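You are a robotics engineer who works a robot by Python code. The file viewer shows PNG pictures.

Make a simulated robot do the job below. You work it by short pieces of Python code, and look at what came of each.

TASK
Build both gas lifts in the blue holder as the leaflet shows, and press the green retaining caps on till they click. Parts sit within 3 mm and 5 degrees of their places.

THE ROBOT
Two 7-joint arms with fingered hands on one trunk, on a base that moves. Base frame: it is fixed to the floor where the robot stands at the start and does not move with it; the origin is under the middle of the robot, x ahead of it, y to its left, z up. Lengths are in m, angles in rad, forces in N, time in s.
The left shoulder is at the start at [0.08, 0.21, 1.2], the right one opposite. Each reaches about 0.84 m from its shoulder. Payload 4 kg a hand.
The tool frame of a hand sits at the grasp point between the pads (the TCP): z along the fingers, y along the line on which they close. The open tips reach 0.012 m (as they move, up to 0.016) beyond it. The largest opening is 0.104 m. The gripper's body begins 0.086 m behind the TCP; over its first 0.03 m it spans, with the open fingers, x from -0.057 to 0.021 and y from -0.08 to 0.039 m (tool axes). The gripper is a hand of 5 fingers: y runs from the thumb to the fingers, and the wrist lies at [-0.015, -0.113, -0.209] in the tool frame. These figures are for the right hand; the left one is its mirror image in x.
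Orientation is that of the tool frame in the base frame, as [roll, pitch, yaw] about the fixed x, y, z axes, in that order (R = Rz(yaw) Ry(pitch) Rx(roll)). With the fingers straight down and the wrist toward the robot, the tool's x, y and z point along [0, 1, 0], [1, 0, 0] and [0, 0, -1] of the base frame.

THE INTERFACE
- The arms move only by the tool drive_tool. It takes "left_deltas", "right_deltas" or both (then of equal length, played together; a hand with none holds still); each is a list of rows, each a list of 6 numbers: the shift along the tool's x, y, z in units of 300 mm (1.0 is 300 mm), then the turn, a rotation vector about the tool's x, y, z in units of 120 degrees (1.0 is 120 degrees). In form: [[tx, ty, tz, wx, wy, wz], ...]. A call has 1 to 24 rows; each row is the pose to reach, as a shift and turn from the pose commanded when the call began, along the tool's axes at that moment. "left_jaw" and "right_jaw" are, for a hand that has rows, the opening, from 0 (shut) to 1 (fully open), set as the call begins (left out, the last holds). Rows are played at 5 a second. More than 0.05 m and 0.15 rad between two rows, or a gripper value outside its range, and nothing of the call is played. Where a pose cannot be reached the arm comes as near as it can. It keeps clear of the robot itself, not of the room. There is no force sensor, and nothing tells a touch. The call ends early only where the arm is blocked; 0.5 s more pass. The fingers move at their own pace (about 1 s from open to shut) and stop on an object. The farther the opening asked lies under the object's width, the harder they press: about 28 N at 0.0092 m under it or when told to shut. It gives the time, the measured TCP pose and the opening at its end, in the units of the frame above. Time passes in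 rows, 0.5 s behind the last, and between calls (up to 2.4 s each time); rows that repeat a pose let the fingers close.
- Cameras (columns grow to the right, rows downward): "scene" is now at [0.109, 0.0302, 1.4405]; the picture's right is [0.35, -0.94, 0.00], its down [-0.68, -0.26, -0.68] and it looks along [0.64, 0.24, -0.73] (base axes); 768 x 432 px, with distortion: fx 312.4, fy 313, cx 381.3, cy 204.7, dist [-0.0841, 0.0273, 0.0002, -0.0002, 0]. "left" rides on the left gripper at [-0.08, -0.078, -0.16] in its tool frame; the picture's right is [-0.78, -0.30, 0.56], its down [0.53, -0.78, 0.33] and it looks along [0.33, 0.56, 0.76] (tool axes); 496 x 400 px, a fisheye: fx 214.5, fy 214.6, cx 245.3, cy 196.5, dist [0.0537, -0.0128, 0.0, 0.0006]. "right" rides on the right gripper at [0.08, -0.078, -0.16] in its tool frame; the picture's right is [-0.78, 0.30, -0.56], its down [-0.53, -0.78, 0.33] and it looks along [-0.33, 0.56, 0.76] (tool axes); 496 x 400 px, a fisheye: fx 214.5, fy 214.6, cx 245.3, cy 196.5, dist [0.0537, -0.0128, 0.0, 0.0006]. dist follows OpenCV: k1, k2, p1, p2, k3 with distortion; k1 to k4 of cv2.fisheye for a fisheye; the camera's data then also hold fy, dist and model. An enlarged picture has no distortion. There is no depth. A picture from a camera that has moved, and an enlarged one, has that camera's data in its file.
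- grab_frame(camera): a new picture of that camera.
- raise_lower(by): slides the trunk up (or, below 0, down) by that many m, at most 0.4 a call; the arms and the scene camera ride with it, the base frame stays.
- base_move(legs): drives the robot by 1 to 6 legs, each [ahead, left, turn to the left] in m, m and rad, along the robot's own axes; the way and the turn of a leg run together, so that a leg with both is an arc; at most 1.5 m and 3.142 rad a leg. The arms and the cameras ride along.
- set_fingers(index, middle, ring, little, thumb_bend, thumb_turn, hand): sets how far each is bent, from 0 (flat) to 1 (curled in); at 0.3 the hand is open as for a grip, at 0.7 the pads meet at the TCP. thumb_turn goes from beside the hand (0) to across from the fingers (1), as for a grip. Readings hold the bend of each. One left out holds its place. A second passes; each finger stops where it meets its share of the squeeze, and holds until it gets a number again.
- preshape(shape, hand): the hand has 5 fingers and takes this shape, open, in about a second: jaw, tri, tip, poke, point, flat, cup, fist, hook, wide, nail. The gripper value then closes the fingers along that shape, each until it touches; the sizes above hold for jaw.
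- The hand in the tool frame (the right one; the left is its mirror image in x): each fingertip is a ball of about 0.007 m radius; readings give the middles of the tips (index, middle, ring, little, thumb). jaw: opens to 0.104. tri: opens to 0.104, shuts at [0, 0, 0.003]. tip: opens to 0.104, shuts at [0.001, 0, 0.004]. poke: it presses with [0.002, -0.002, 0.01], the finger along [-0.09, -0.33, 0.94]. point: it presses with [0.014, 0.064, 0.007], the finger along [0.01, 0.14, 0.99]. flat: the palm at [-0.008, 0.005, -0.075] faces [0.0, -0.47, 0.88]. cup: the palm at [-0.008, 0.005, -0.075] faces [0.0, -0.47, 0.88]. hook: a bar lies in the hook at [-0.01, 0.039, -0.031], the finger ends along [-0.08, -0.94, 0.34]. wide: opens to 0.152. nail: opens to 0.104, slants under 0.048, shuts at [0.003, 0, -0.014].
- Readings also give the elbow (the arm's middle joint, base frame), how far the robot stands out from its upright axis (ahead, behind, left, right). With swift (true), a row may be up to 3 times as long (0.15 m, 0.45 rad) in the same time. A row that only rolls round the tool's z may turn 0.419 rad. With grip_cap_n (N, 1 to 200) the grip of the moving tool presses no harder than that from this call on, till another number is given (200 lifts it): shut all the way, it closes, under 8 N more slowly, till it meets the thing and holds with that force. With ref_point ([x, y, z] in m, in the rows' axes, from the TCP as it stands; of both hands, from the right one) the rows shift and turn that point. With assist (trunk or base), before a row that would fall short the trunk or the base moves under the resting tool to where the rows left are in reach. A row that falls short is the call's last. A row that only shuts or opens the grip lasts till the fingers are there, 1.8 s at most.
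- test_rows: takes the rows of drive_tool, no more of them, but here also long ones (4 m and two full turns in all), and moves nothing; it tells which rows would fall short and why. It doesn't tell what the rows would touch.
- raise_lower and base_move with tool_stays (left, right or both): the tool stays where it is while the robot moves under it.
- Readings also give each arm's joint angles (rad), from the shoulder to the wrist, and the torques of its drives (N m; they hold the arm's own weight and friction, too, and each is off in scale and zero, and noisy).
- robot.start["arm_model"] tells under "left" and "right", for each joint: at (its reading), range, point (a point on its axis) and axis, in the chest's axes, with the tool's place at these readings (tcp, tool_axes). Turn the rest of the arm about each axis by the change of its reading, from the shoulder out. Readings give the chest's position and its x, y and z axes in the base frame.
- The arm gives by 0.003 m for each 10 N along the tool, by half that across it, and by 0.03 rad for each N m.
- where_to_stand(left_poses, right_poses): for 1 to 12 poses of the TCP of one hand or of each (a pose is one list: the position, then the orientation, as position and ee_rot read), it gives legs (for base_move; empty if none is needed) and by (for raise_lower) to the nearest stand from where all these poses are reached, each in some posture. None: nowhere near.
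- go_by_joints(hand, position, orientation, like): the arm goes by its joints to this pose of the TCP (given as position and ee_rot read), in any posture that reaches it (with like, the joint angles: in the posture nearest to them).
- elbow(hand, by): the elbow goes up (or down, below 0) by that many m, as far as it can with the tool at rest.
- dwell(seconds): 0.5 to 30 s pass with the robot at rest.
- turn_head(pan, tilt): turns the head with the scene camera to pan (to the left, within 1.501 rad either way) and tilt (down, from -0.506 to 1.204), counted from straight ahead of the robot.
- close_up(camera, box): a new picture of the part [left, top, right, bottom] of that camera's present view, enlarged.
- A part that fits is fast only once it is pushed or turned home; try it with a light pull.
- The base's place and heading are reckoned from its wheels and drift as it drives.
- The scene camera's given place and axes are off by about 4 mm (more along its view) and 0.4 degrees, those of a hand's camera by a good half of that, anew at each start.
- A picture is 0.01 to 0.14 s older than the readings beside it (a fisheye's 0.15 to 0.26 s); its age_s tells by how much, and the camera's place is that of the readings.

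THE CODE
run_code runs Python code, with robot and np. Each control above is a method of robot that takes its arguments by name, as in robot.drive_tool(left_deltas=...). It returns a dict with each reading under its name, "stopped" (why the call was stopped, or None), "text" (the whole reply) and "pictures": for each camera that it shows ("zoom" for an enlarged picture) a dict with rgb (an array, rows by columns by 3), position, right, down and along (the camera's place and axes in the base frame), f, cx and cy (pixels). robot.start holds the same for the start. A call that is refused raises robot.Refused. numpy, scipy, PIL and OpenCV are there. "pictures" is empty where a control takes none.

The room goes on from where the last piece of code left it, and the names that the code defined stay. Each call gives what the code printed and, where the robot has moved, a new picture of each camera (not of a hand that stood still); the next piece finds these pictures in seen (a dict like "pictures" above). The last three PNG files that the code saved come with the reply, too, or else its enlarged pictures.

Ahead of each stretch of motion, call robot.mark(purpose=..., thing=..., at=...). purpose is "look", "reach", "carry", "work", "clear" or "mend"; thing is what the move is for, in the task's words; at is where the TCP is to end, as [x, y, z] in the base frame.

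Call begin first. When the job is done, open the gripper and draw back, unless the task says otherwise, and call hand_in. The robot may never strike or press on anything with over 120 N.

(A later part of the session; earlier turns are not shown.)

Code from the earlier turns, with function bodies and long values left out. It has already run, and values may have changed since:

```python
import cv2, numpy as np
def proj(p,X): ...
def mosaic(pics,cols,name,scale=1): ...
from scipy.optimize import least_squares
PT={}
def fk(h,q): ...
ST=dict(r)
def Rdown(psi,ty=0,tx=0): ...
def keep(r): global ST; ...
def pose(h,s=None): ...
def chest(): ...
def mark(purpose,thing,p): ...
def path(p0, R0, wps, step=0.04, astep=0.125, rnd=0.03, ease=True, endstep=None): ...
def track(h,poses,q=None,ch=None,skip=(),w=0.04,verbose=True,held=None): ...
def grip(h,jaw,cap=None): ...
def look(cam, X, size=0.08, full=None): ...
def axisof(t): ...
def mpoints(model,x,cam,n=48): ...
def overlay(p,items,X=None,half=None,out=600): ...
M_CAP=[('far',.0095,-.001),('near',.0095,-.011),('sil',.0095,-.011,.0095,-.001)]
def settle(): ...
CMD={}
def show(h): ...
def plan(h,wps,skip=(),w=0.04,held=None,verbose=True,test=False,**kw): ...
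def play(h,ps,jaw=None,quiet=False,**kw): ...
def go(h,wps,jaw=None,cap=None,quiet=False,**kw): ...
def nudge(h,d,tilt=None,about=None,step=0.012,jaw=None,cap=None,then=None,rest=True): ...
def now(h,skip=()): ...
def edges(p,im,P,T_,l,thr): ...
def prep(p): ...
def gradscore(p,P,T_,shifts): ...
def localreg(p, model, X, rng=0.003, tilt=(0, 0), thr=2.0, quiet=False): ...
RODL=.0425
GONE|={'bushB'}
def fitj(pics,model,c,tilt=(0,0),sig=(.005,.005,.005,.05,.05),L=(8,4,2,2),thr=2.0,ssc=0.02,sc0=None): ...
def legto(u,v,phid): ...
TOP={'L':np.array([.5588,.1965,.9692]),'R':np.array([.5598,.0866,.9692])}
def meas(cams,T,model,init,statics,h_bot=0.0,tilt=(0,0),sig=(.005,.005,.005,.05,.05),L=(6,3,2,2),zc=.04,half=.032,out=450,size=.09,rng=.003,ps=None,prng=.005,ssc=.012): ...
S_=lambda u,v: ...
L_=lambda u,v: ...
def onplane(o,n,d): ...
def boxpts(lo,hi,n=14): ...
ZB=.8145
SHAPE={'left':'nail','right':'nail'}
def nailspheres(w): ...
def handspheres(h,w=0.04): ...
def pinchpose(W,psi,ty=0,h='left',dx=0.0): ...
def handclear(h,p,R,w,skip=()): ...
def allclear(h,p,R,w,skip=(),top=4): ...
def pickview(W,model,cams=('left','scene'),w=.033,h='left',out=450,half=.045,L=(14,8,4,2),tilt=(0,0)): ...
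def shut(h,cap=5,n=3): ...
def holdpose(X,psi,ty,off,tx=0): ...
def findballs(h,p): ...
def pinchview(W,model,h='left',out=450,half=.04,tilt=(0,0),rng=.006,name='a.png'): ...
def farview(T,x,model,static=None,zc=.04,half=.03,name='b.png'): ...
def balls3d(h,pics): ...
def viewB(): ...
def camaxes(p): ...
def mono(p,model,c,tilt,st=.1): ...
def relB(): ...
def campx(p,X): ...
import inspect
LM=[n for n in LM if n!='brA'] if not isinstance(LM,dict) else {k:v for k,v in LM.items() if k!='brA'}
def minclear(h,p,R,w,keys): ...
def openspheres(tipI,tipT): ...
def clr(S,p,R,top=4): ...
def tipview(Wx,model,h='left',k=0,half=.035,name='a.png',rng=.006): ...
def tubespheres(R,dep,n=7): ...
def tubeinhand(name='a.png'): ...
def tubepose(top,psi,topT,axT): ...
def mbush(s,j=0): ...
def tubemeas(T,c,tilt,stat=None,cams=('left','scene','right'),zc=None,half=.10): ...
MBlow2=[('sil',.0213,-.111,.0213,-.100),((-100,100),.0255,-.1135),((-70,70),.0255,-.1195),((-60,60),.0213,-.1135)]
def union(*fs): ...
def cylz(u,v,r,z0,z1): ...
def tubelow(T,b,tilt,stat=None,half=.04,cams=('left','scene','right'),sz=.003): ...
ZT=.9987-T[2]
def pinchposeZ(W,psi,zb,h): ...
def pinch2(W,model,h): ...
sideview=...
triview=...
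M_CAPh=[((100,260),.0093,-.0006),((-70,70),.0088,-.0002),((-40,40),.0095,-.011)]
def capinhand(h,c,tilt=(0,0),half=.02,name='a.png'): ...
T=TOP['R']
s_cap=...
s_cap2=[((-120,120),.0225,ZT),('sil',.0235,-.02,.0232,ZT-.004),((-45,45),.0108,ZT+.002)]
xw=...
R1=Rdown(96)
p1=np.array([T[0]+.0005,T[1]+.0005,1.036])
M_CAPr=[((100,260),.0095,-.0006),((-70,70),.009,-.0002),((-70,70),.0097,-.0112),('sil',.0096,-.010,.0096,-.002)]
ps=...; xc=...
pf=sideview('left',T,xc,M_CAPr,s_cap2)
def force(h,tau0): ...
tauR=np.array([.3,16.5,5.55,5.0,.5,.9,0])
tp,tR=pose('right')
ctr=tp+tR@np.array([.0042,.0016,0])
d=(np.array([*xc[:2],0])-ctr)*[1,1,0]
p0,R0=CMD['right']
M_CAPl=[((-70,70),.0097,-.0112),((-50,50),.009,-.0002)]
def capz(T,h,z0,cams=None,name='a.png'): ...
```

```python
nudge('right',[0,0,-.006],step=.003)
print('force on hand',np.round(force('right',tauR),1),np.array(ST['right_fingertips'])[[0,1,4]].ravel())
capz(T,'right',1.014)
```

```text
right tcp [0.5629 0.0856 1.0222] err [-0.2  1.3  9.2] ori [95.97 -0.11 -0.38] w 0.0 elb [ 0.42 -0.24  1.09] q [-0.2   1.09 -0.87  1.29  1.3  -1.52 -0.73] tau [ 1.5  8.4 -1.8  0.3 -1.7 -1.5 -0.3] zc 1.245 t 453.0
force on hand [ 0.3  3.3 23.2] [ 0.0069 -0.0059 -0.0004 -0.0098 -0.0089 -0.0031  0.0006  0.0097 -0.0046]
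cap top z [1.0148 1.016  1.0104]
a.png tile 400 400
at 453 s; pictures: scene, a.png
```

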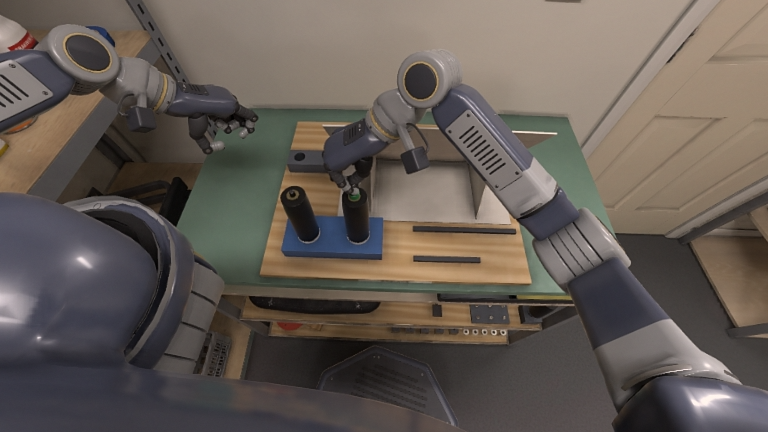

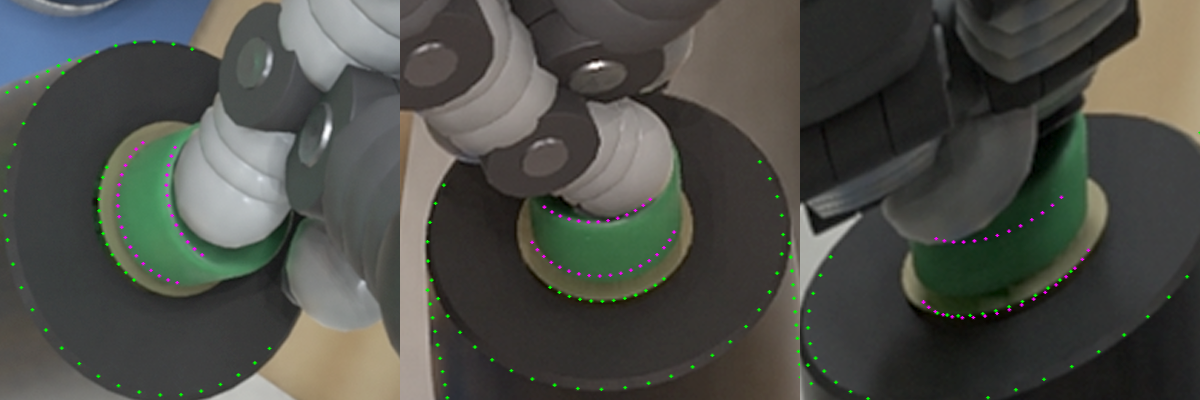

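```python
for k in range(2):
    nudge('right',[0,0,-.005],step=.0025)
    print('force on hand',np.round(force('right',tauR),1),np.array(ST['right_fingertips'])[[0,1,4]].ravel())
    zs=capz(T,'right',1.014,name='ab'[k]+'.png')
    if zs[0]<1.0138 and zs[1]<1.015: break
```

```text
right tcp [0.5623 0.0885 1.0216] err [-0.7  4.2 13.6] ori [95.97 -0.23 -0.38] w 0.0 elb [ 0.42 -0.24  1.09] q [-0.2   1.08 -0.87  1.28  1.3  -1.52 -0.73] tau [ 1.4  6.4 -4.4 -1.4 -2.3 -2.  -0.4] zc 1.245 t 454.3
force on hand [-0.3  2.9 30.4] [ 0.0067 -0.0077 -0.0014 -0.0098 -0.0089 -0.0031  0.0006  0.0097 -0.0046]
cap top z [1.0144 1.0156 1.0106]
a.png tile 400 400
right tcp [0.5623 0.0887 1.0199] err [-0.7  4.4 16.9] ori [95.97 -0.4  -0.32] w 0.0 elb [ 0.42 -0.24  1.09] q [-0.2   1.08 -0.87  1.28  1.29 -1.52 -0.74] tau [ 2.   3.9 -6.6 -3.5 -3.1 -2.6 -0.5] zc 1.244 t 455.5
force on hand [-1.7  3.5 38.5] [ 0.0057 -0.0094 -0.0019 -0.0098 -0.0089 -0.0031 -0.0006  0.0092 -0.0039]
cap top z [1.0098 1.0122 1.0112]
b.png tile 400 400
at 456 s; pictures: scene, a.png, b.png
```

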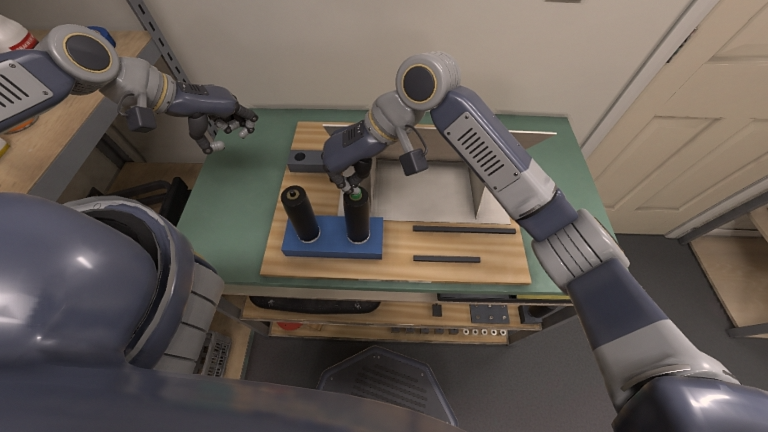

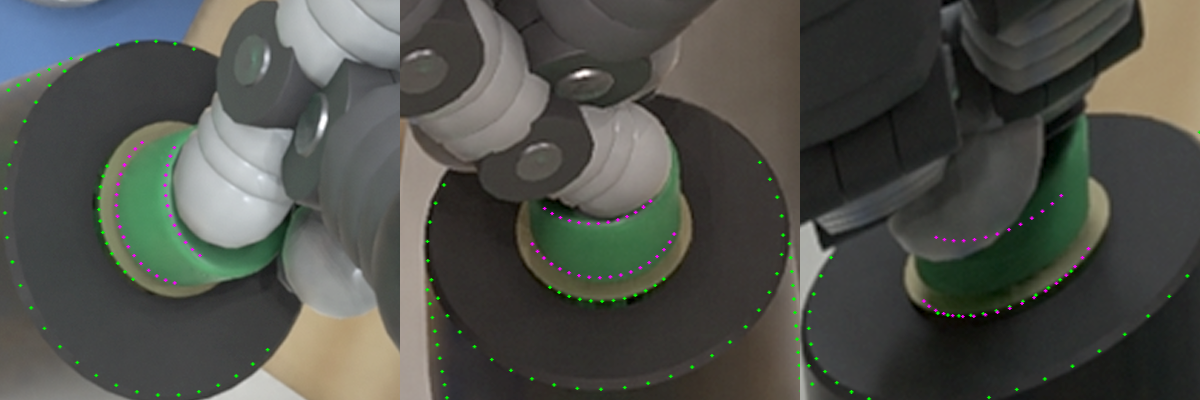

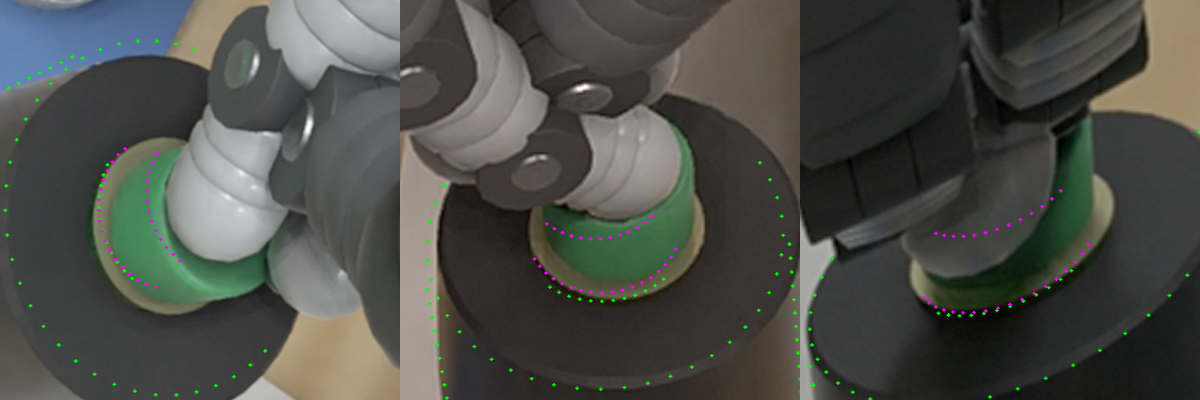

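```python
pA=[look(cn,T+[0,0,.04],.09) for cn in ('right','scene','left')]
for p in pA: localreg(p,s_cap2,T,rng=.008)
p0,R0=CMD['right']
go('right',[(np.array([p0[0],p0[1],1.022]),None),(np.array([p0[0],p0[1],1.038]),None)],step=.006,quiet=True);settle();show('right')
def capz(T,h,z0,cams=None,name='a.png',rng=.006,model=None):
    ims=[];zs=[];model=M_CAPl if model is None else model
    for cn in (cams or (h,'scene','left' if h=='right' else 'right')):
        p=localreg(look(cn,T+[0,0,.04],.09),s_cap2,T,rng=rng)
        Z=np.arange(1.0115,1.0205,.0001);sc=[gradscore(p,*mpoints(model,np.array([T[0],T[1],z,0,0]),p['position']),np.zeros((1,2)))[0] for z in Z]
        z=Z[int(np.argmax(sc))];zs.append(z);ims.append(overlay(p,[(s_cap2,[*T,0,0]),(model,[T[0],T[1],z,0,0])],T+[0,0,.038],.025,out=450))
    print('cap top z',np.round(zs,4));mosaic(ims,len(ims),name);return zs
capz(T,'right',1.014);print(np.array(ST['right_fingertips'])[[0,1,4]].ravel())
```

```text
local right [ 2.  -4.8 -1.3] q 0.47
local scene [ 1.2 -5.6 -0. ] q 0.68
local left [ 1.4 -2.2  2.3] q 0.54
right tcp [0.5626 0.0838 1.0377] err [-0.4 -0.4 -0.3] ori [96.02  0.23  0.21] w 0.0 elb [ 0.43 -0.24  1.1 ] q [-0.21  1.12 -0.85  1.29  1.31 -1.56 -0.71] tau [ 0.5 16.2  5.5  4.9  0.4  1.   0. ] zc 1.244 t 457.9
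local right [ 0.4 -0.1  0.1] q 0.32
local scene [-0.6  0.9 -0.2] q 0.49
local left [ 1.2  0.8 -0.5] q 0.46
cap top z [1.0151 1.0143 1.0143]
a.png tile 450 450
[ 0.0072 -0.0036  0.0008 -0.0098 -0.0089 -0.0031  0.      0.0107 -0.0033]
at 458 s; pictures: scene, right, a.png
```

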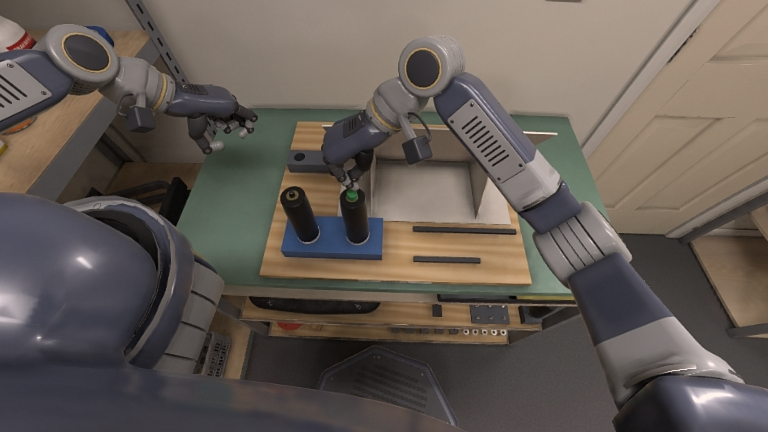

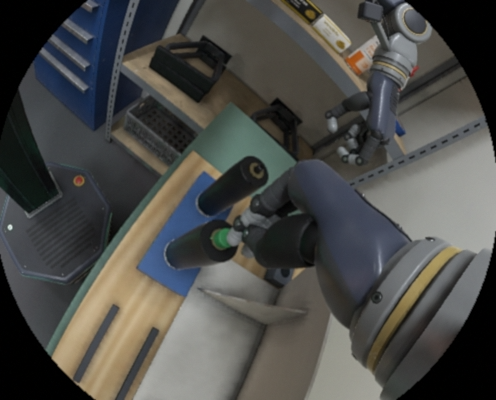

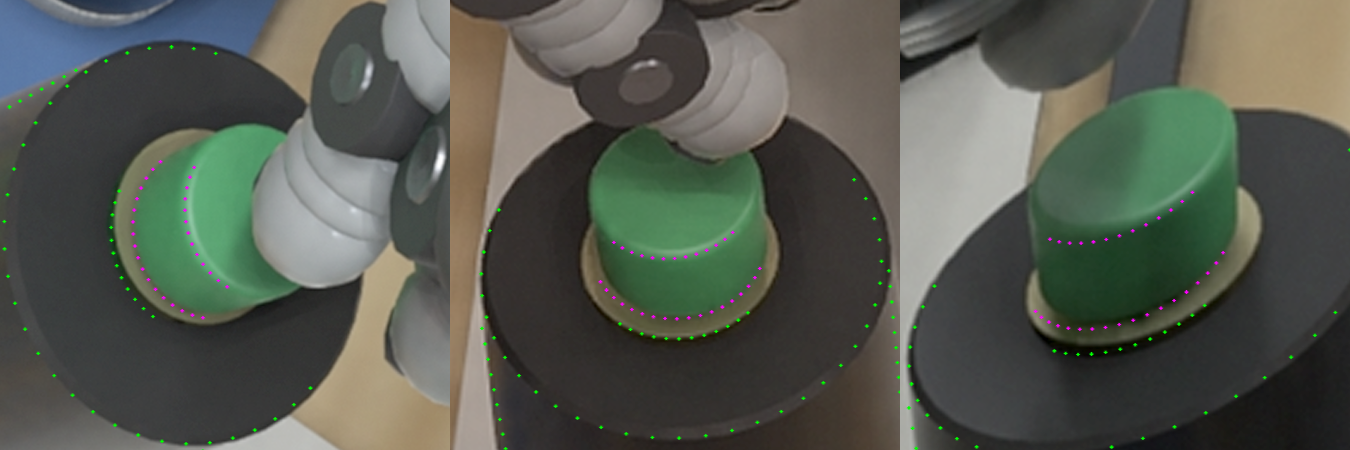

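```python
def capfit(T,cams,name='a.png',half=.018,s0=(.0097,.0025,.0135,.0108,.0005)):
    pics=[localreg(look(cn,T+[0,0,.036],.08),[((-60,60),.0108,ZT+.002),((-50,50),.0097,ZT+.004),('sil',.0096,ZT+.006,.0096,ZT+.013)],T,rng=.003,quiet=True) for cn in cams]
    zw=ZT+.002
    mf=lambda s,j:[((-100,100),s[3],zw),((-65,65),s[0],zw+s[1]),((110,250),s[0]-.0003,zw+s[2]-.0005),('sil',s[0],zw+.005,s[0],zw+.0115)]
    ims=[prep(p) for p in pics];n=len(pics)
    E=[]
    for p in pics:
        r=T+[0,0,zw]-p['position'];r/=np.linalg.norm(r);e1=np.cross(r,[0,0,1.]);e1/=np.linalg.norm(e1);E.append(np.stack([e1,np.cross(r,e1)]))
    x0=np.array([*s0[:4],0,0]+[0]*(2*n));x=x0.copy();sg=np.array([.001,.003,.003,.001,.0004,.0004]+[.002]*(2*n))
    def pts(x,j):
        m=mf(x,j);P1,T1=mpoints(m[:1],np.array([T[0]+x[4],T[1]+x[5],T[2],0,0]),pics[j]['position']);P2,T2=mpoints(m[1:],np.array([*T,0,0]),pics[j]['position'])
        return np.concatenate([P1,P2])+x[6+2*j:8+2*j]@E[j],np.concatenate([T1,T2])
    for l in (5,4,3,2,2):
        D=[edges(p,im,*pts(x,j),l,2.0) for j,(p,im) in enumerate(zip(pics,ims))]
        res=lambda x:np.concatenate([(((proj(pics[j],pts(x,j)[0])-tq)*nr).sum(1))[ok] for j,(tq,nr,ok) in enumerate(D)]+[(x-x0)/sg])
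        x=least_squares(res,x,loss='cauchy',f_scale=max(.6,l/4),x_scale=1e-3).x
    print('cap r %.2f gap %.2f top over washer %.2f washer r %.2f washer shift %.2f %.2f'%tuple(x[:6]*1000))
    mosaic([overlay(p,[(None,pts(x,j)[0])],T+[0,0,.037],half,out=450) for j,p in enumerate(pics)],n,name);return x,pics
xf,pics=capfit(T,('right','scene','left'))
mosaic([overlay(p,[],T+[0,0,.037],.018,out=450) for p in pics],3,'b.png')
```

```text
cap r 9.55 gap 1.10 top over washer 13.44 washer r 11.05 washer shift -0.53 0.55
a.png tile 450 450
b.png tile 450 450
at 458 s; pictures: a.png, b.png
```

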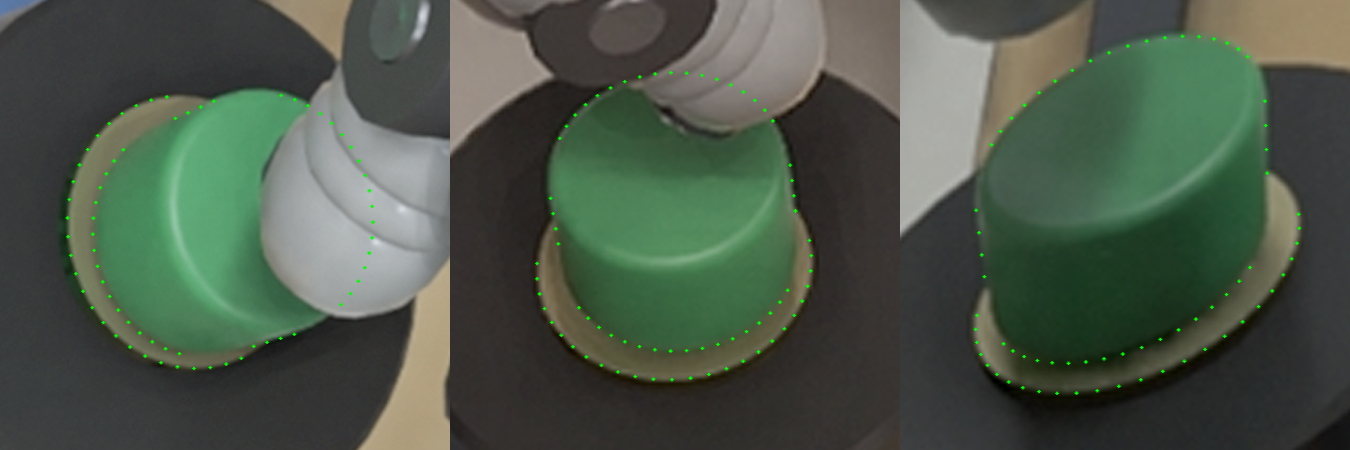

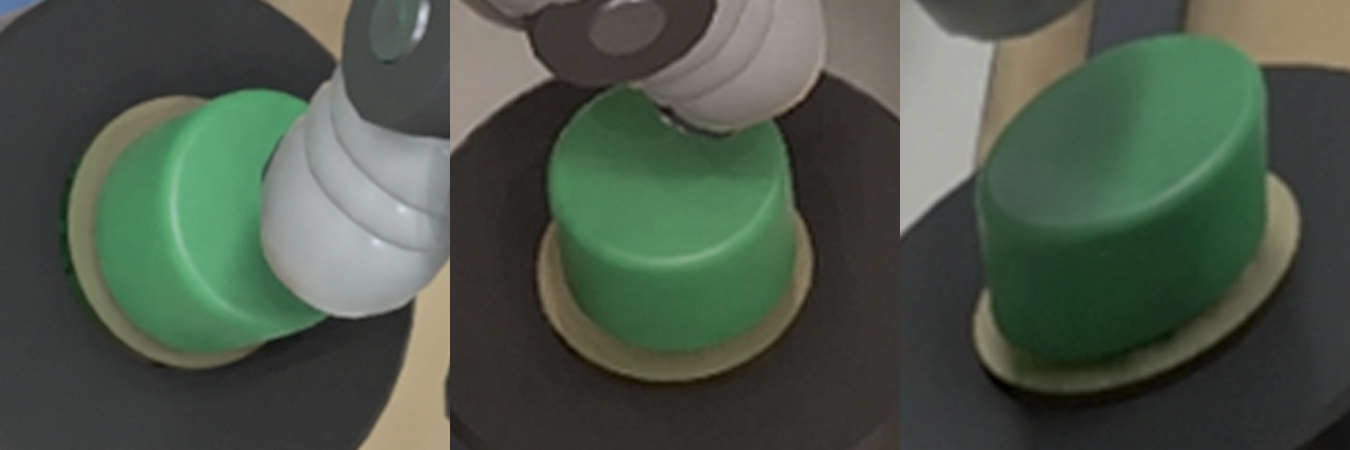

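```python
src=inspect.getsource(capfit).replace("def capfit(T,cams,","def capfit2(T,raw,").replace("localreg(look(cn,T+[0,0,.036],.08),","localreg(cn,").replace("for cn in cams]","for cn in raw]")
exec(src)
x0_,p0_=capfit2(T,[ps[0],ps[1],pf],name='a.png',s0=(.0096,.003,.015,.011))
mosaic([overlay(p,[],T+[0,0,.037],.018,out=450) for p in p0_],3,'b.png')
```

```text
cap r 9.59 gap 2.84 top over washer 14.87 washer r 11.07 washer shift -0.54 0.14
a.png tile 450 450
b.png tile 450 450
at 458 s; pictures: a.png, b.png
```

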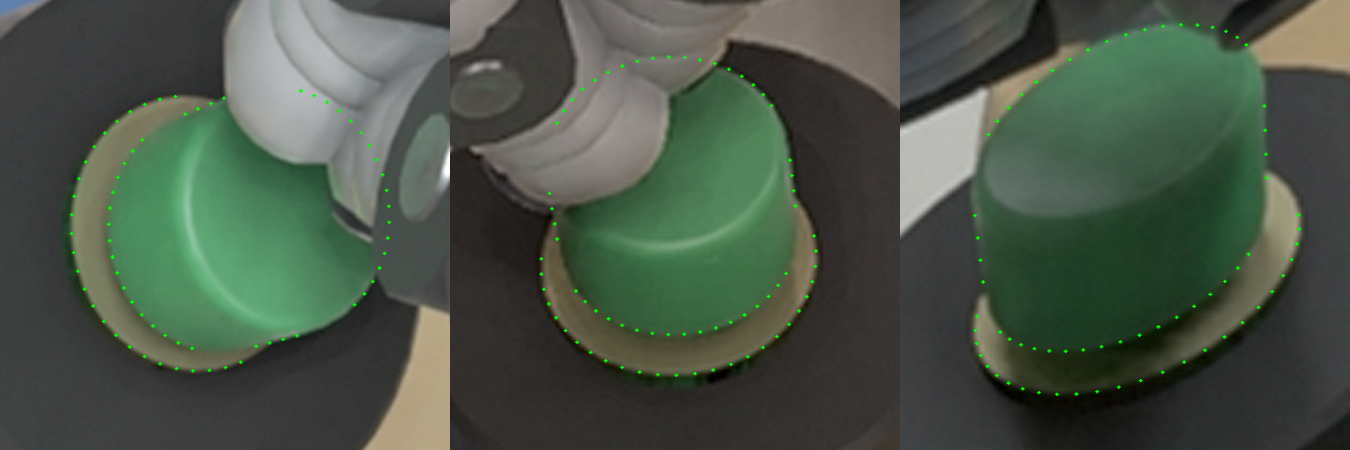

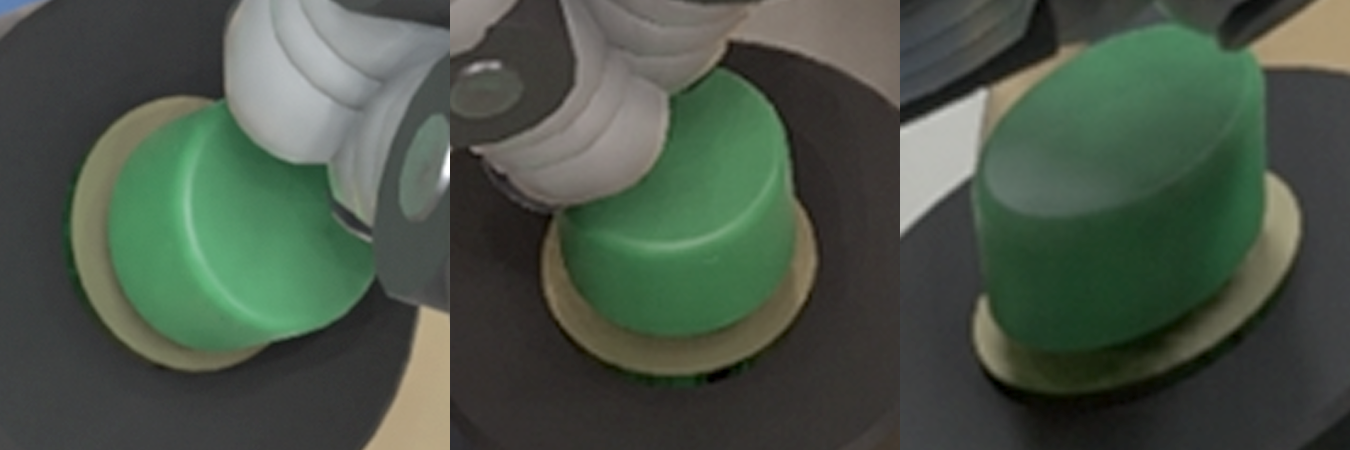

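```python
R1=CMD['right'][1];p1=np.array([T[0]+.0002,T[1]+.001,1.030]);p2=np.array([p1[0],p1[1],1.0145])
mark('work','green cap',p2)
play('right',[(CMD['right'][0],R1),(p1+[0,0,.004],R1),(p1,R1)],jaw=.28,quiet=True)
go('right',[(p2,R1)],step=.008,quiet=True)
play('right',[(p2,R1)]*3,jaw=0.0,grip_cap_n=5);settle();show('right');print(np.array(ST['right_fingertips'])[[0,1,4]].ravel())
tau1=np.array(ST['right_joint torques'])
pB=[look(cn,T+[0,0,.036],.08) for cn in ('right','scene','left')]
mosaic([overlay(p,[(s_cap2,[*T,0,0])],T+[0,0,.037],.025,out=450) for p in pB],3,'a.png')
```

```text
right tcp [0.5588 0.0875 1.0145] err [-1.2 -0.1  0. ] ori [96.02  0.23  0.21] w 0.0148 elb [ 0.42 -0.24  1.09] q [-0.21  1.06 -0.87  1.3   1.28 -1.53 -0.72] tau [ 0.3 16.   5.6  5.4  0.5  1.1 -0. ] zc 1.244 t 463.0
right tcp [0.5587 0.0876 1.0146] err [-1.3  0.   0.1] ori [96.02  0.23  0.21] w 0.0117 elb [ 0.42 -0.24  1.09] q [-0.21  1.06 -0.87  1.3   1.28 -1.53 -0.72] tau [ 0.5 16.5  5.6  5.   0.4  1.  -0. ] zc 1.244 t 463.5
[ 0.008   0.0091  0.0038 -0.009   0.0123  0.0044 -0.0005 -0.0173  0.0033]
a.png tile 450 450
at 464 s; pictures: scene, right, a.png
```

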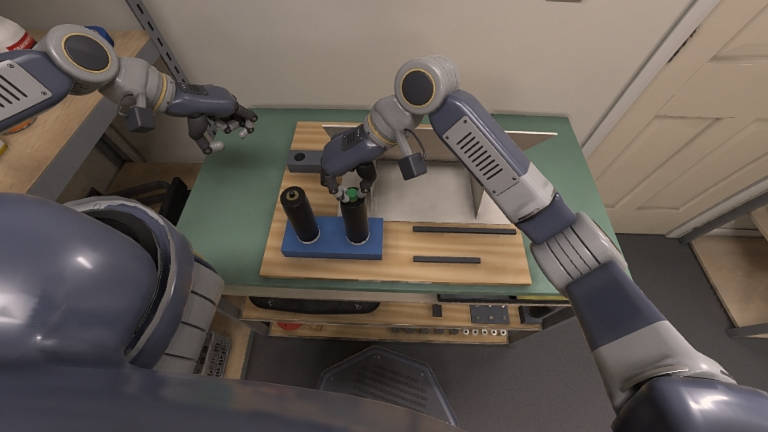

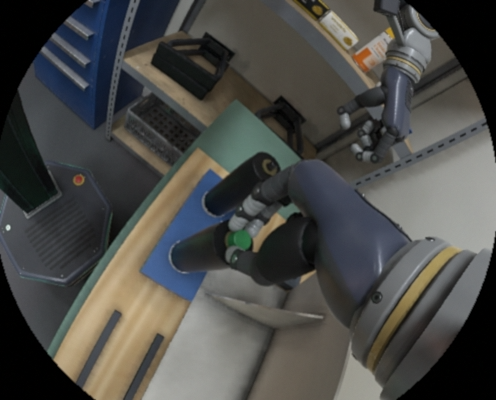

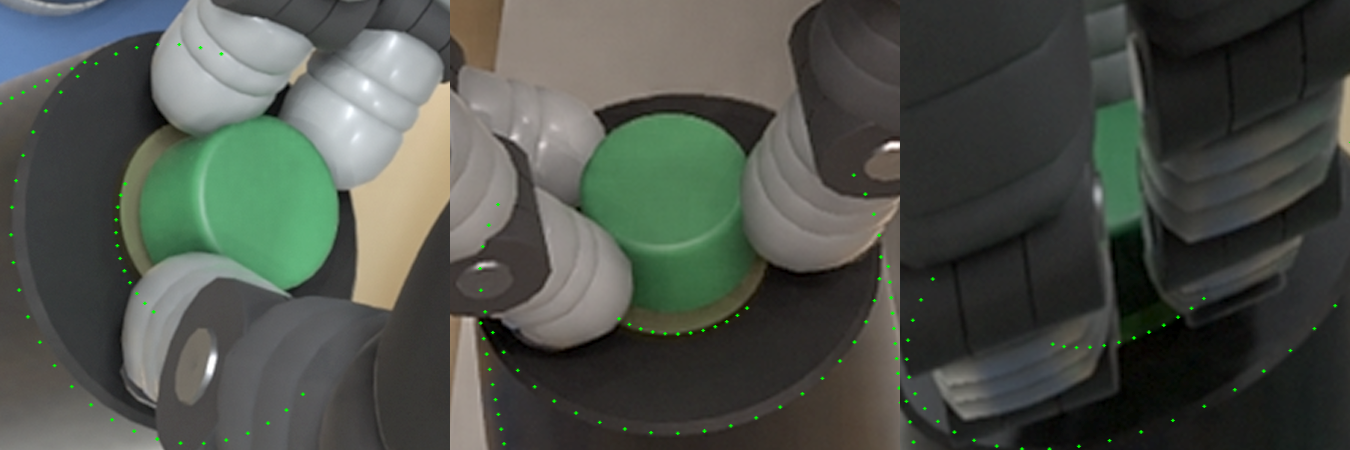

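```python
nudge('right',[0,0,.004],step=.002)
print('force on hand',np.round(force('right',(tau1+tauR)/2),1),np.array(ST['right_fingertips'])[[0,1,4]].ravel())
pC=[look(cn,T+[0,0,.036],.08) for cn in ('right','scene','left')]
mosaic([overlay(p,[(s_cap2,[*T,0,0])],T+[0,0,.037],.025,out=450) for p in pC[:2]]+[overlay(look('scene',T-[0,0,.11],.08),[(MBlow2[1:3],[*T,0,0])],T-[0,0,.112],.035,out=450)],3,'a.png')
```

```text
right tcp [0.5595 0.0875 1.0172] err [-0.5 -0.1 -1.3] ori [96.02  0.23  0.21] w 0.0095 elb [ 0.43 -0.24  1.09] q [-0.2   1.08 -0.88  1.3   1.29 -1.52 -0.72] tau [ 0.5 17.7  6.7  6.   0.7  1.3  0. ] zc 1.245 t 465.1
force on hand [ 0.3  0.1 -3.9] [ 0.0092  0.0093  0.0042 -0.0072  0.0113  0.0042 -0.0005 -0.0173  0.0033]
a.png tile 450 450
at 465 s; pictures: scene, a.png
```

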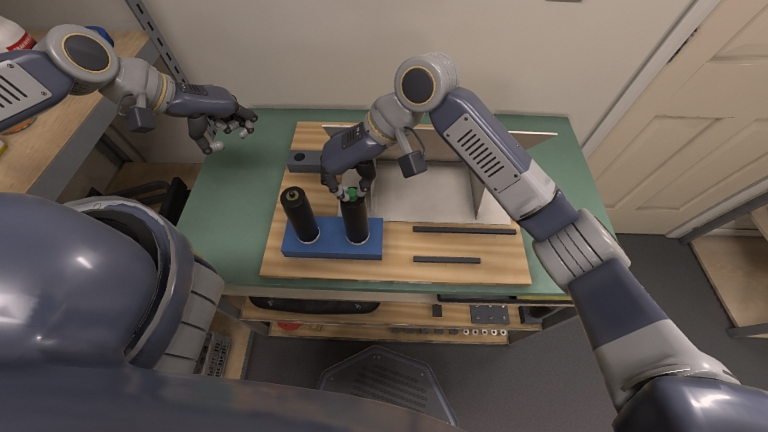

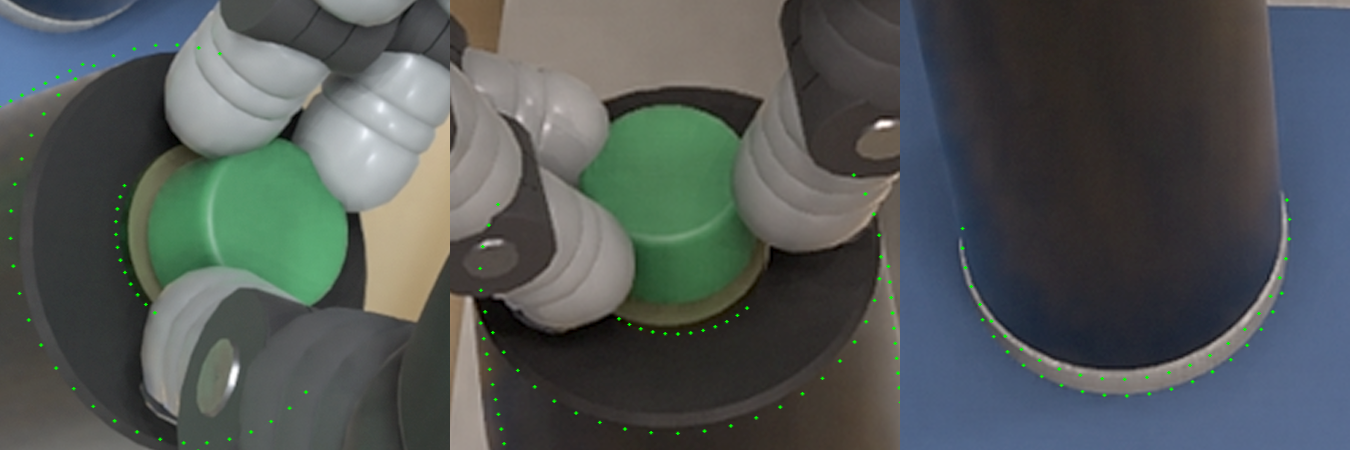

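```python
nudge('right',[0,0,-.004],step=.004,rest=False)
mark('clear','green cap',np.array([.525,-.085,.955]))
grip('right',.30)
p0,R0=CMD['right'];RR=Rdown(90)
ps=plan('right',[(p0*[1,1,0]+[0,0,1.05],None),(np.array([.54,-.04,1.04]),RR),(np.array([.525,-.085,.955]),RR)],w=.032)
play('right',ps);settle()
xf,pics=capfit(T,('scene','left','right'),name='a.png')
c0,Rc0=chest();print(c0)
SHAPE['left']='tri';CB=PT['capB'].copy()
for psi in (-20,-28,-35):
    R=Rdown(psi);P=np.array([CB[0],CB[1],ZB+.011])
    ps=path(*CMD['left'],[(np.array([.80,.27,1.0]),R),(P+[-.01,.015,.09],R),(P+[0,0,-.001],R)])
    print(psi,end=' ');o=track('left',ps,skip=tuple(GONE),w=.035)
SHAPE['left']='nail'
```

```text
right tcp [0.5596 0.0879 1.0164] err [-0.4  0.3  1.9] ori [96.02  0.11  0.09] w 0.0096 elb [ 0.42 -0.24  1.09] q [-0.2   1.08 -0.88  1.3   1.29 -1.52 -0.72] tau [ 0.1 16.   4.8  4.   0.1  0.7 -0.1] zc 1.245 t 465.8
right tcp [0.5599 0.0864 1.0137] err [-0.1 -1.2 -0.8] ori [96.02  0.23  0.21] w 0.0311 elb [ 0.42 -0.24  1.09] q [-0.2   1.07 -0.88  1.3   1.29 -1.52 -0.72] tau [ 0.3 16.4  5.6  5.1  0.5  0.9  0. ] zc 1.245 t 467.3
[[0.0086, 0.0222, 0.0039], [-0.0093, 0.0224, 0.004], [-0.0252, -0.0074, -0.056], [-0.0369, -0.0091, -0.0623], [-0.0006, -0.0238, 0.003]]
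rows 9 maxerr 0.0000 arm 0.087 screen hand 0.016 liftR held 9.000 None end q [ 0.35  0.75 -0.94  1.63  1.23 -1.68 -0.93] elbow [ 0.313 -0.33   1.017]
right tcp [ 0.5254 -0.0841  0.9546] err [ 0.4  0.9 -0.4] ori [90.01  0.11 -0.03] w 0.0311 elb [ 0.31 -0.33  1.02] q [ 0.35  0.74 -0.93  1.64  1.22 -1.68 -0.93] tau [-0.  12.8  4.2  5.5  0.6  0.7  0.1] zc 1.245 t 469.5
cap r 9.52 gap 1.50 top over washer 13.61 washer r 11.01 washer shift -0.45 0.48
a.png tile 450 450
[0.1525 0.0245 1.2452]
-20 rows 13 maxerr 0.0001 arm 0.055 shelf hand 0.049 wall held 9.000 None end q [ 0.56  1.3  -2.04  0.5   2.02 -0.47 -0.25] elbow [0.561 0.299 1.173]
-28 rows 13 maxerr 0.0001 arm 0.055 shelf hand 0.045 wall held 9.000 None end q [ 0.55  1.25 -1.89  0.41  2.11 -0.57 -0.59] elbow [0.557 0.297 1.158]
-35 rows 13 maxerr 0.0001 arm 0.055 shelf hand 0.044 wall held 9.000 None end q [ 0.51  1.23 -1.78  0.28  2.18 -0.68 -0.86] elbow [0.558 0.285 1.148]
at 470 s; pictures: scene, right, a.png
```

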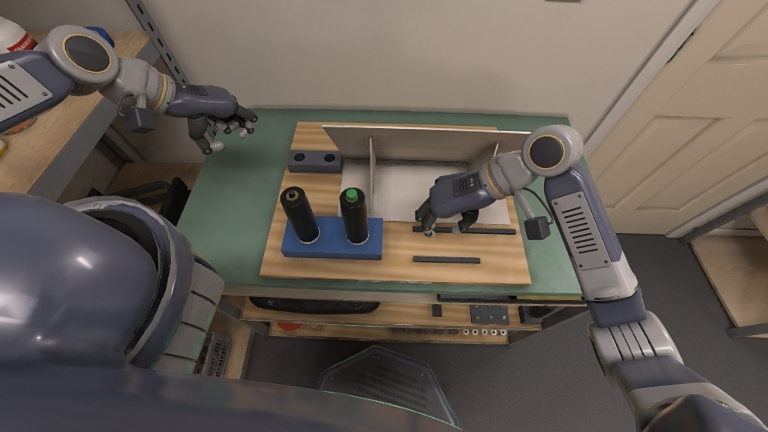

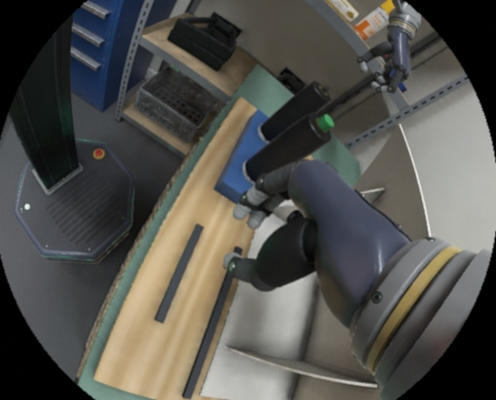

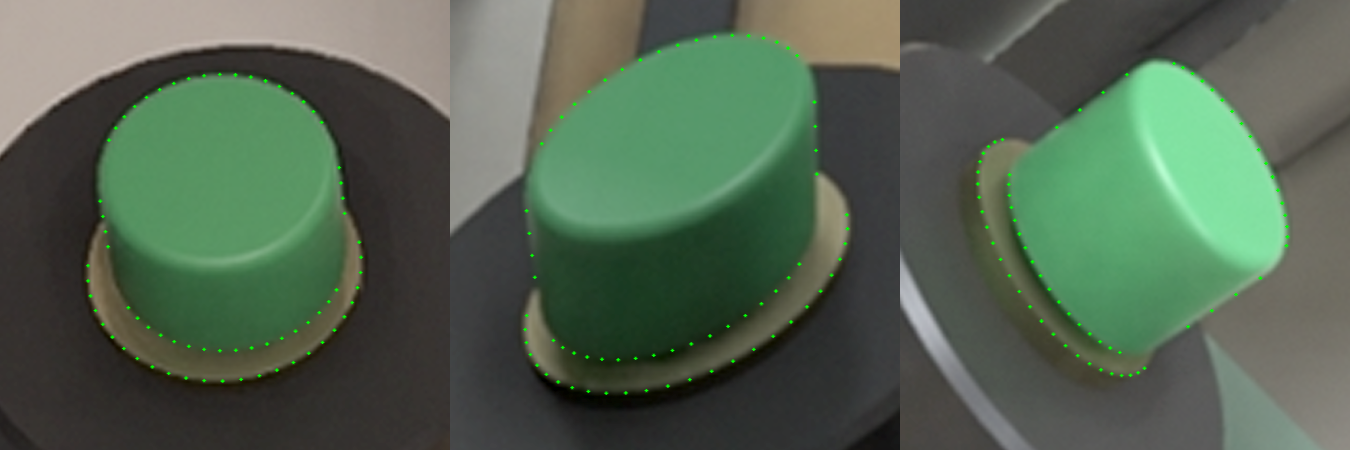

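```python
R=Rdown(-28);P=np.array([CB[0],CB[1],ZB+.011])
mark('reach','green cap',P)
keep(robot.preshape(shape='tri',hand='left'));SHAPE['left']='tri'
ps=plan('left',[(np.array([.80,.275,1.0]),R),(P+[-.01,.015,.10],R),(P+[0,0,.028],R)],w=.05,test=True)
o=track('left',ps,skip=tuple(GONE),w=.05,verbose=False)
if min(k[2][0] for k in o)>.02 and min(k[1][0] for k in o)>.03 and max(k[0] for k in o)<.002:
    play('left',ps,jaw=.30);settle();show('left');now('left');print(ST['left_fingertips'])
    CB[2]=.8262
    d,X=triview(CB,M_CAP,'left',cams=('left',))
```

```text
rows 12 maxerr 0.0001 arm 0.055 shelf hand 0.039 wall held 9.000 None end q [ 0.6   1.33 -1.94  0.52  2.08 -0.58 -0.49] elbow [0.558 0.311 1.18 ]
every row is in reach
left tcp [0.9135 0.1682 0.8565] err [-3.8  0.1  3. ] ori [-28.15   0.    -0.32] w 0.0317 elb [0.55 0.33 1.18] q [ 0.65  1.33 -1.88  0.6   1.96 -0.57 -0.42] tau [ 0.6 16.8  3.2 -0.6  0.2  0.9 -0. ] zc 1.243 t 474.1
left tcp [0.9143 0.1684 0.8553] err [-3.   0.3  1.8] ori [-28.2   -0.11  -0.38] w 0.0317 elb [0.55 0.32 1.18] q [ 0.65  1.33 -1.88  0.6   1.96 -0.57 -0.42] tau [ 0.9 17.   3.  -1.1  0.3  0.8 -0. ] zc 1.243 t 474.6
arm clearance now 0.090 screen
[[-0.0089, 0.0225, 0.004], [0.0092, 0.0224, 0.0043], [0.0252, -0.0073, -0.0552], [0.0356, -0.0098, -0.0613], [0.0006, -0.0233, 0.0031]]
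left part - tips middle [  1.5   0.2 -25.5] tool [ 0.9  1.1 25.5]
a.png tile 450 450
at 475 s; pictures: scene, left, a.png
```

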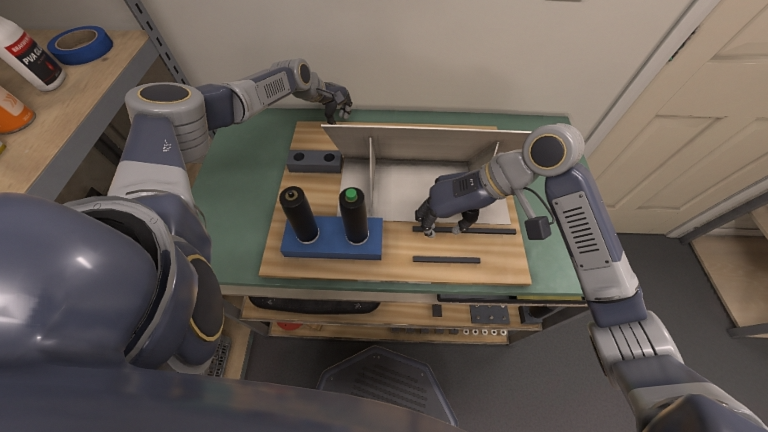

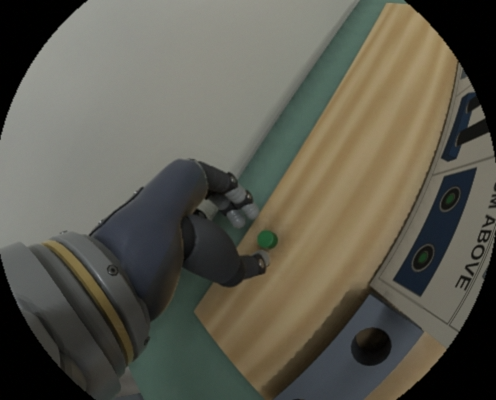

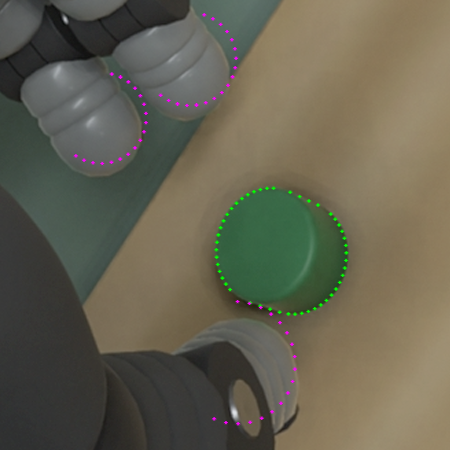

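```python
R=CMD['left'][1]
nudge('left',R@[.0003,.0015,0]+[0,0,-.012],then=[0,0,.8247-CMD['left'][0][2]+.012],step=.009)
d,X=triview(X,M_CAP,'left',cams=('left',),rng=.004)
```

```text
left tcp [0.9177 0.1667 0.8287] err [-1. -1.  4.] ori [-28.09   0.06  -0.26] w 0.0324 elb [0.55 0.3  1.16] q [ 0.58  1.25 -1.84  0.46  2.02 -0.56 -0.55] tau [ 0.6 15.7  1.7 -0.9  0.3  0.6  0. ] zc 1.246 t 476.4
left part - tips middle [-0.3  0.8  1.1] tool [ 0.6 -0.6 -1.1]
a.png tile 450 450
at 476 s; pictures: scene, left, a.png
```

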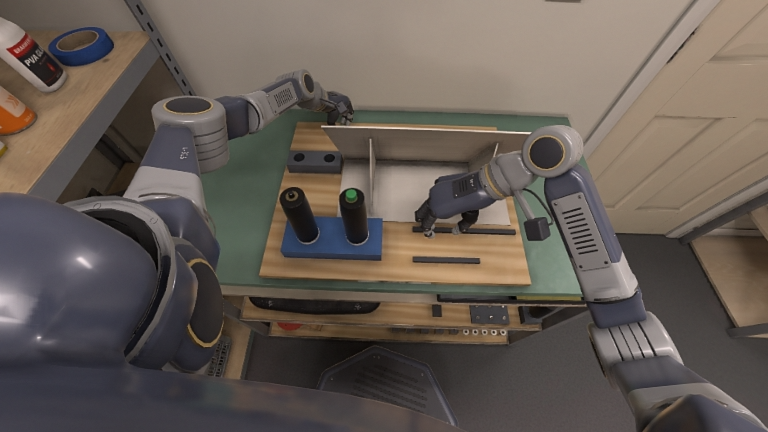

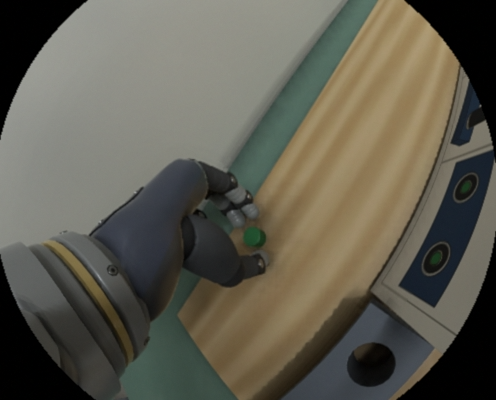

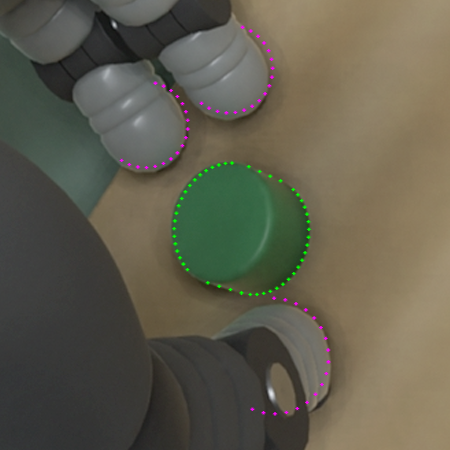

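```python
p0,R0=CMD['left'];p1=p0+[0,0,-.0012]
play('left',[(p1,R0)]*4,jaw=0.0,grip_cap_n=6);F=np.array(ST['left_fingertips']);print(F[[0,1,4]].ravel())
if .022<(F[0,1]+F[1,1])/2-F[4,1]<.035:
    mark('carry','green cap',p1+[0,0,.035])
    go('left',[(p1+[0,0,.035],None)],step=.009)
    settle();show('left');F=np.array(ST['left_fingertips']);print(F[[0,1,4]].ravel())
    tp,tR=pose('left');c=tp+tR@[0,F[4,1]+.0165,.0005]
    M_CAPh=[((100,260),.0093,-.0006),((-70,70),.0088,-.0002),((-40,40),.0095,-.012)]
    p=look('left',c,.07);q=localreg(p,M_CAPh,c,rng=.004,quiet=True);c=c+p['position']-q['position']
    x,s,Pm=fitj([p],M_CAPh,c,sig=(.002,.002,.002,.2,.2),L=(6,3,2,2),ssc=.003)
    topC=tR.T@(x[:3]-tp);axC=tR.T@axisof(x[3:5]);print(topC,axC,s)
    mosaic([overlay(p,[(None,Pm[0])],c-[0,0,.004],.022,out=450)],1,'a.png')
```

```text
left tcp [0.9174 0.1676 0.8279] err [-1.3 -0.1  4.4] ori [-28.32   0.06  -0.09] w 0.0093 elb [0.55 0.3  1.16] q [ 0.58  1.25 -1.84  0.45  2.02 -0.57 -0.55] tau [-0.1 15.1  1.9 -0.8  0.3  0.8 -0. ] zc 1.246 t 477.6
[-0.0089  0.0113  0.0047  0.0093  0.0081  0.0054  0.0002 -0.0175  0.0039]
left tcp [0.9182 0.1655 0.8625] err [-0.6 -2.2  4. ] ori [-28.32  -0.06  -0.21] w 0.0096 elb [0.55 0.32 1.18] q [ 0.63  1.33 -1.87  0.57  1.97 -0.59 -0.44] tau [ 1.1 16.7  3.3 -0.9  0.2  0.9 -0.1] zc 1.246 t 479.9
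left tcp [0.9179 0.1659 0.8622] err [-0.9 -1.8  3.7] ori [-28.32  -0.06  -0.21] w 0.0096 elb [0.55 0.32 1.18] q [ 0.63  1.33 -1.87  0.57  1.97 -0.59 -0.44] tau [ 0.4 16.3  2.6 -1.3  0.3  0.8  0. ] zc 1.246 t 480.4
[-0.0084  0.0111  0.0038  0.0081  0.008   0.0046 -0.0002 -0.0171  0.0033]
[-0.0009 -0.0039  0.003 ] [ 0.0161 -0.0249 -0.9996] [np.float64(2.5602825275614265)]
a.png tile 450 450
at 480 s; pictures: scene, left, a.png
```

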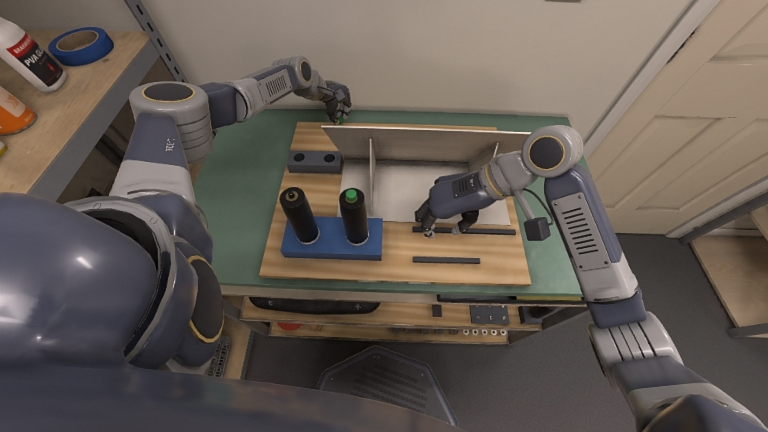

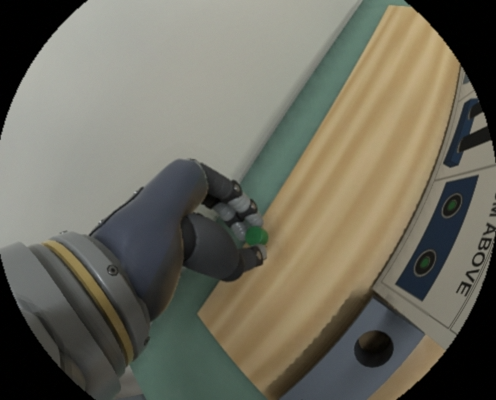

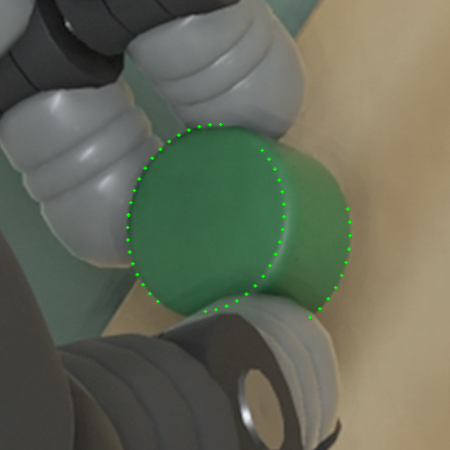

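```python
LM.remove('capB')
T=TOP['L'];topC=np.array([-.0015,-.0032,.0015]);axC=np.array([0,0,-1.])
P,R=holdpose(T+[0,0,RODL+.012+.010],-62,0,topC);print(P)
p0,R0=CMD['left'];hs=[[*(topC+[0,0,.006]),.0115]]
ps=plan('left',[(p0+[-.015,.02,.07],None),(np.array([.79,.275,1.01]),Rdown(-45)),(np.array([.62,.245,1.07]),R),(P+[0,0,.025],R),(P,R)],w=.015,held=hs,test=True,step=.04)
o=track('left',ps,skip=tuple(GONE),w=.015,verbose=False,held=hs);print([('%.3f'%k[2][0],k[2][1]) for k in o])
if min(k[2][0] for k in o)>.008 and min(k[1][0] for k in o)>.03 and max(k[0] for k in o)<.002:
    mark('carry','green cap',P)
    play('left',ps);settle();show('left');print(np.array(ST['left_fingertips'])[[0,1,4]].ravel())
    tp,tR=pose('left')
    xw,bot,ps=meas(['left','scene'],T,M_CAPh,tp+tR@topC,[s_cap,s_cap],.012,sig=(.005,.005,.005,.15,.15),prng=.004,zc=.045)
    s_side=[('far',.0225,ZT),('near',.0225,ZT),('near',.0108,ZT+.002),('sil',.005,ZT+.003,.005,ZT+.010),('sil',.0235,.005,.0232,ZT-.004)]
    M_CAPs=[('near',.0095,-.012),('far',.0093,-.0006),('sil',.0095,-.011,.0095,-.002)]
    pf=sideview('right',T,xw,M_CAPs,s_side,zc=.048,rng=.004)
```

```text
[0.5616 0.1944 1.0352]
rows 15 maxerr 0.0001 arm 0.054 shelf hand 0.014 liftL held 0.004 liftL end q [ 1.74  1.77 -1.69  2.13  2.04 -0.8  -0.61] elbow [0.301 0.495 1.308]
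every row is in reach
[('0.057', 'wall'), ('0.065', 'wall'), ('0.083', 'wall'), ('0.081', 'screen'), ('0.091', 'screen'), ('0.116', 'screen'), ('0.122', 'screen'), ('0.106', 'screen'), ('0.086', 'screen'), ('0.068', 'screen'), ('0.064', 'screen'), ('0.059', 'liftL'), ('0.042', 'liftL'), ('0.025', 'liftL'), ('0.014', 'liftL')]
left tcp [0.558  0.1921 1.0375] err [-3.6 -2.3  2.3] ori [-62.01  -0.17  -0.32] w 0.0094 elb [0.29 0.5  1.3 ] q [ 1.76  1.77 -1.66  2.15  2.03 -0.81 -0.59] tau [ 0.6  8.7  4.3 -0.8  0.5  0.7  0. ] zc 1.245 t 483.7
left tcp [0.5591 0.194  1.0383] err [-2.5 -0.4  3.1] ori [-62.01  -0.06  -0.26] w 0.01 elb [0.29 0.5  1.31] q [ 1.76  1.76 -1.67  2.15  2.03 -0.81 -0.59] tau [ 0.6  8.1  3.8 -1.4  0.5  0.7 -0. ] zc 1.245 t 484.2
[-0.0094  0.0112  0.0034  0.0084  0.0081  0.0044  0.001  -0.0149  0.0032]
local left [0.7 2.2 0. ] q 0.61
local scene [-0.6  0.6 -0.2] q 0.61
ray gap [0.11 0.11] fit [0.5558 0.1931 1.0388] tilt [-0.9  3.4] scale [-0.006  0.042] score [2.66 2.51] | bottom - rod tip (mm) [-2.85 -4.13 15.11]
a.png tile 450 450
local right [-0.8 -0.3 -1.3] q 0.64
b.png tile 400 400
at 484 s; pictures: scene, left, a.png, b.png
```

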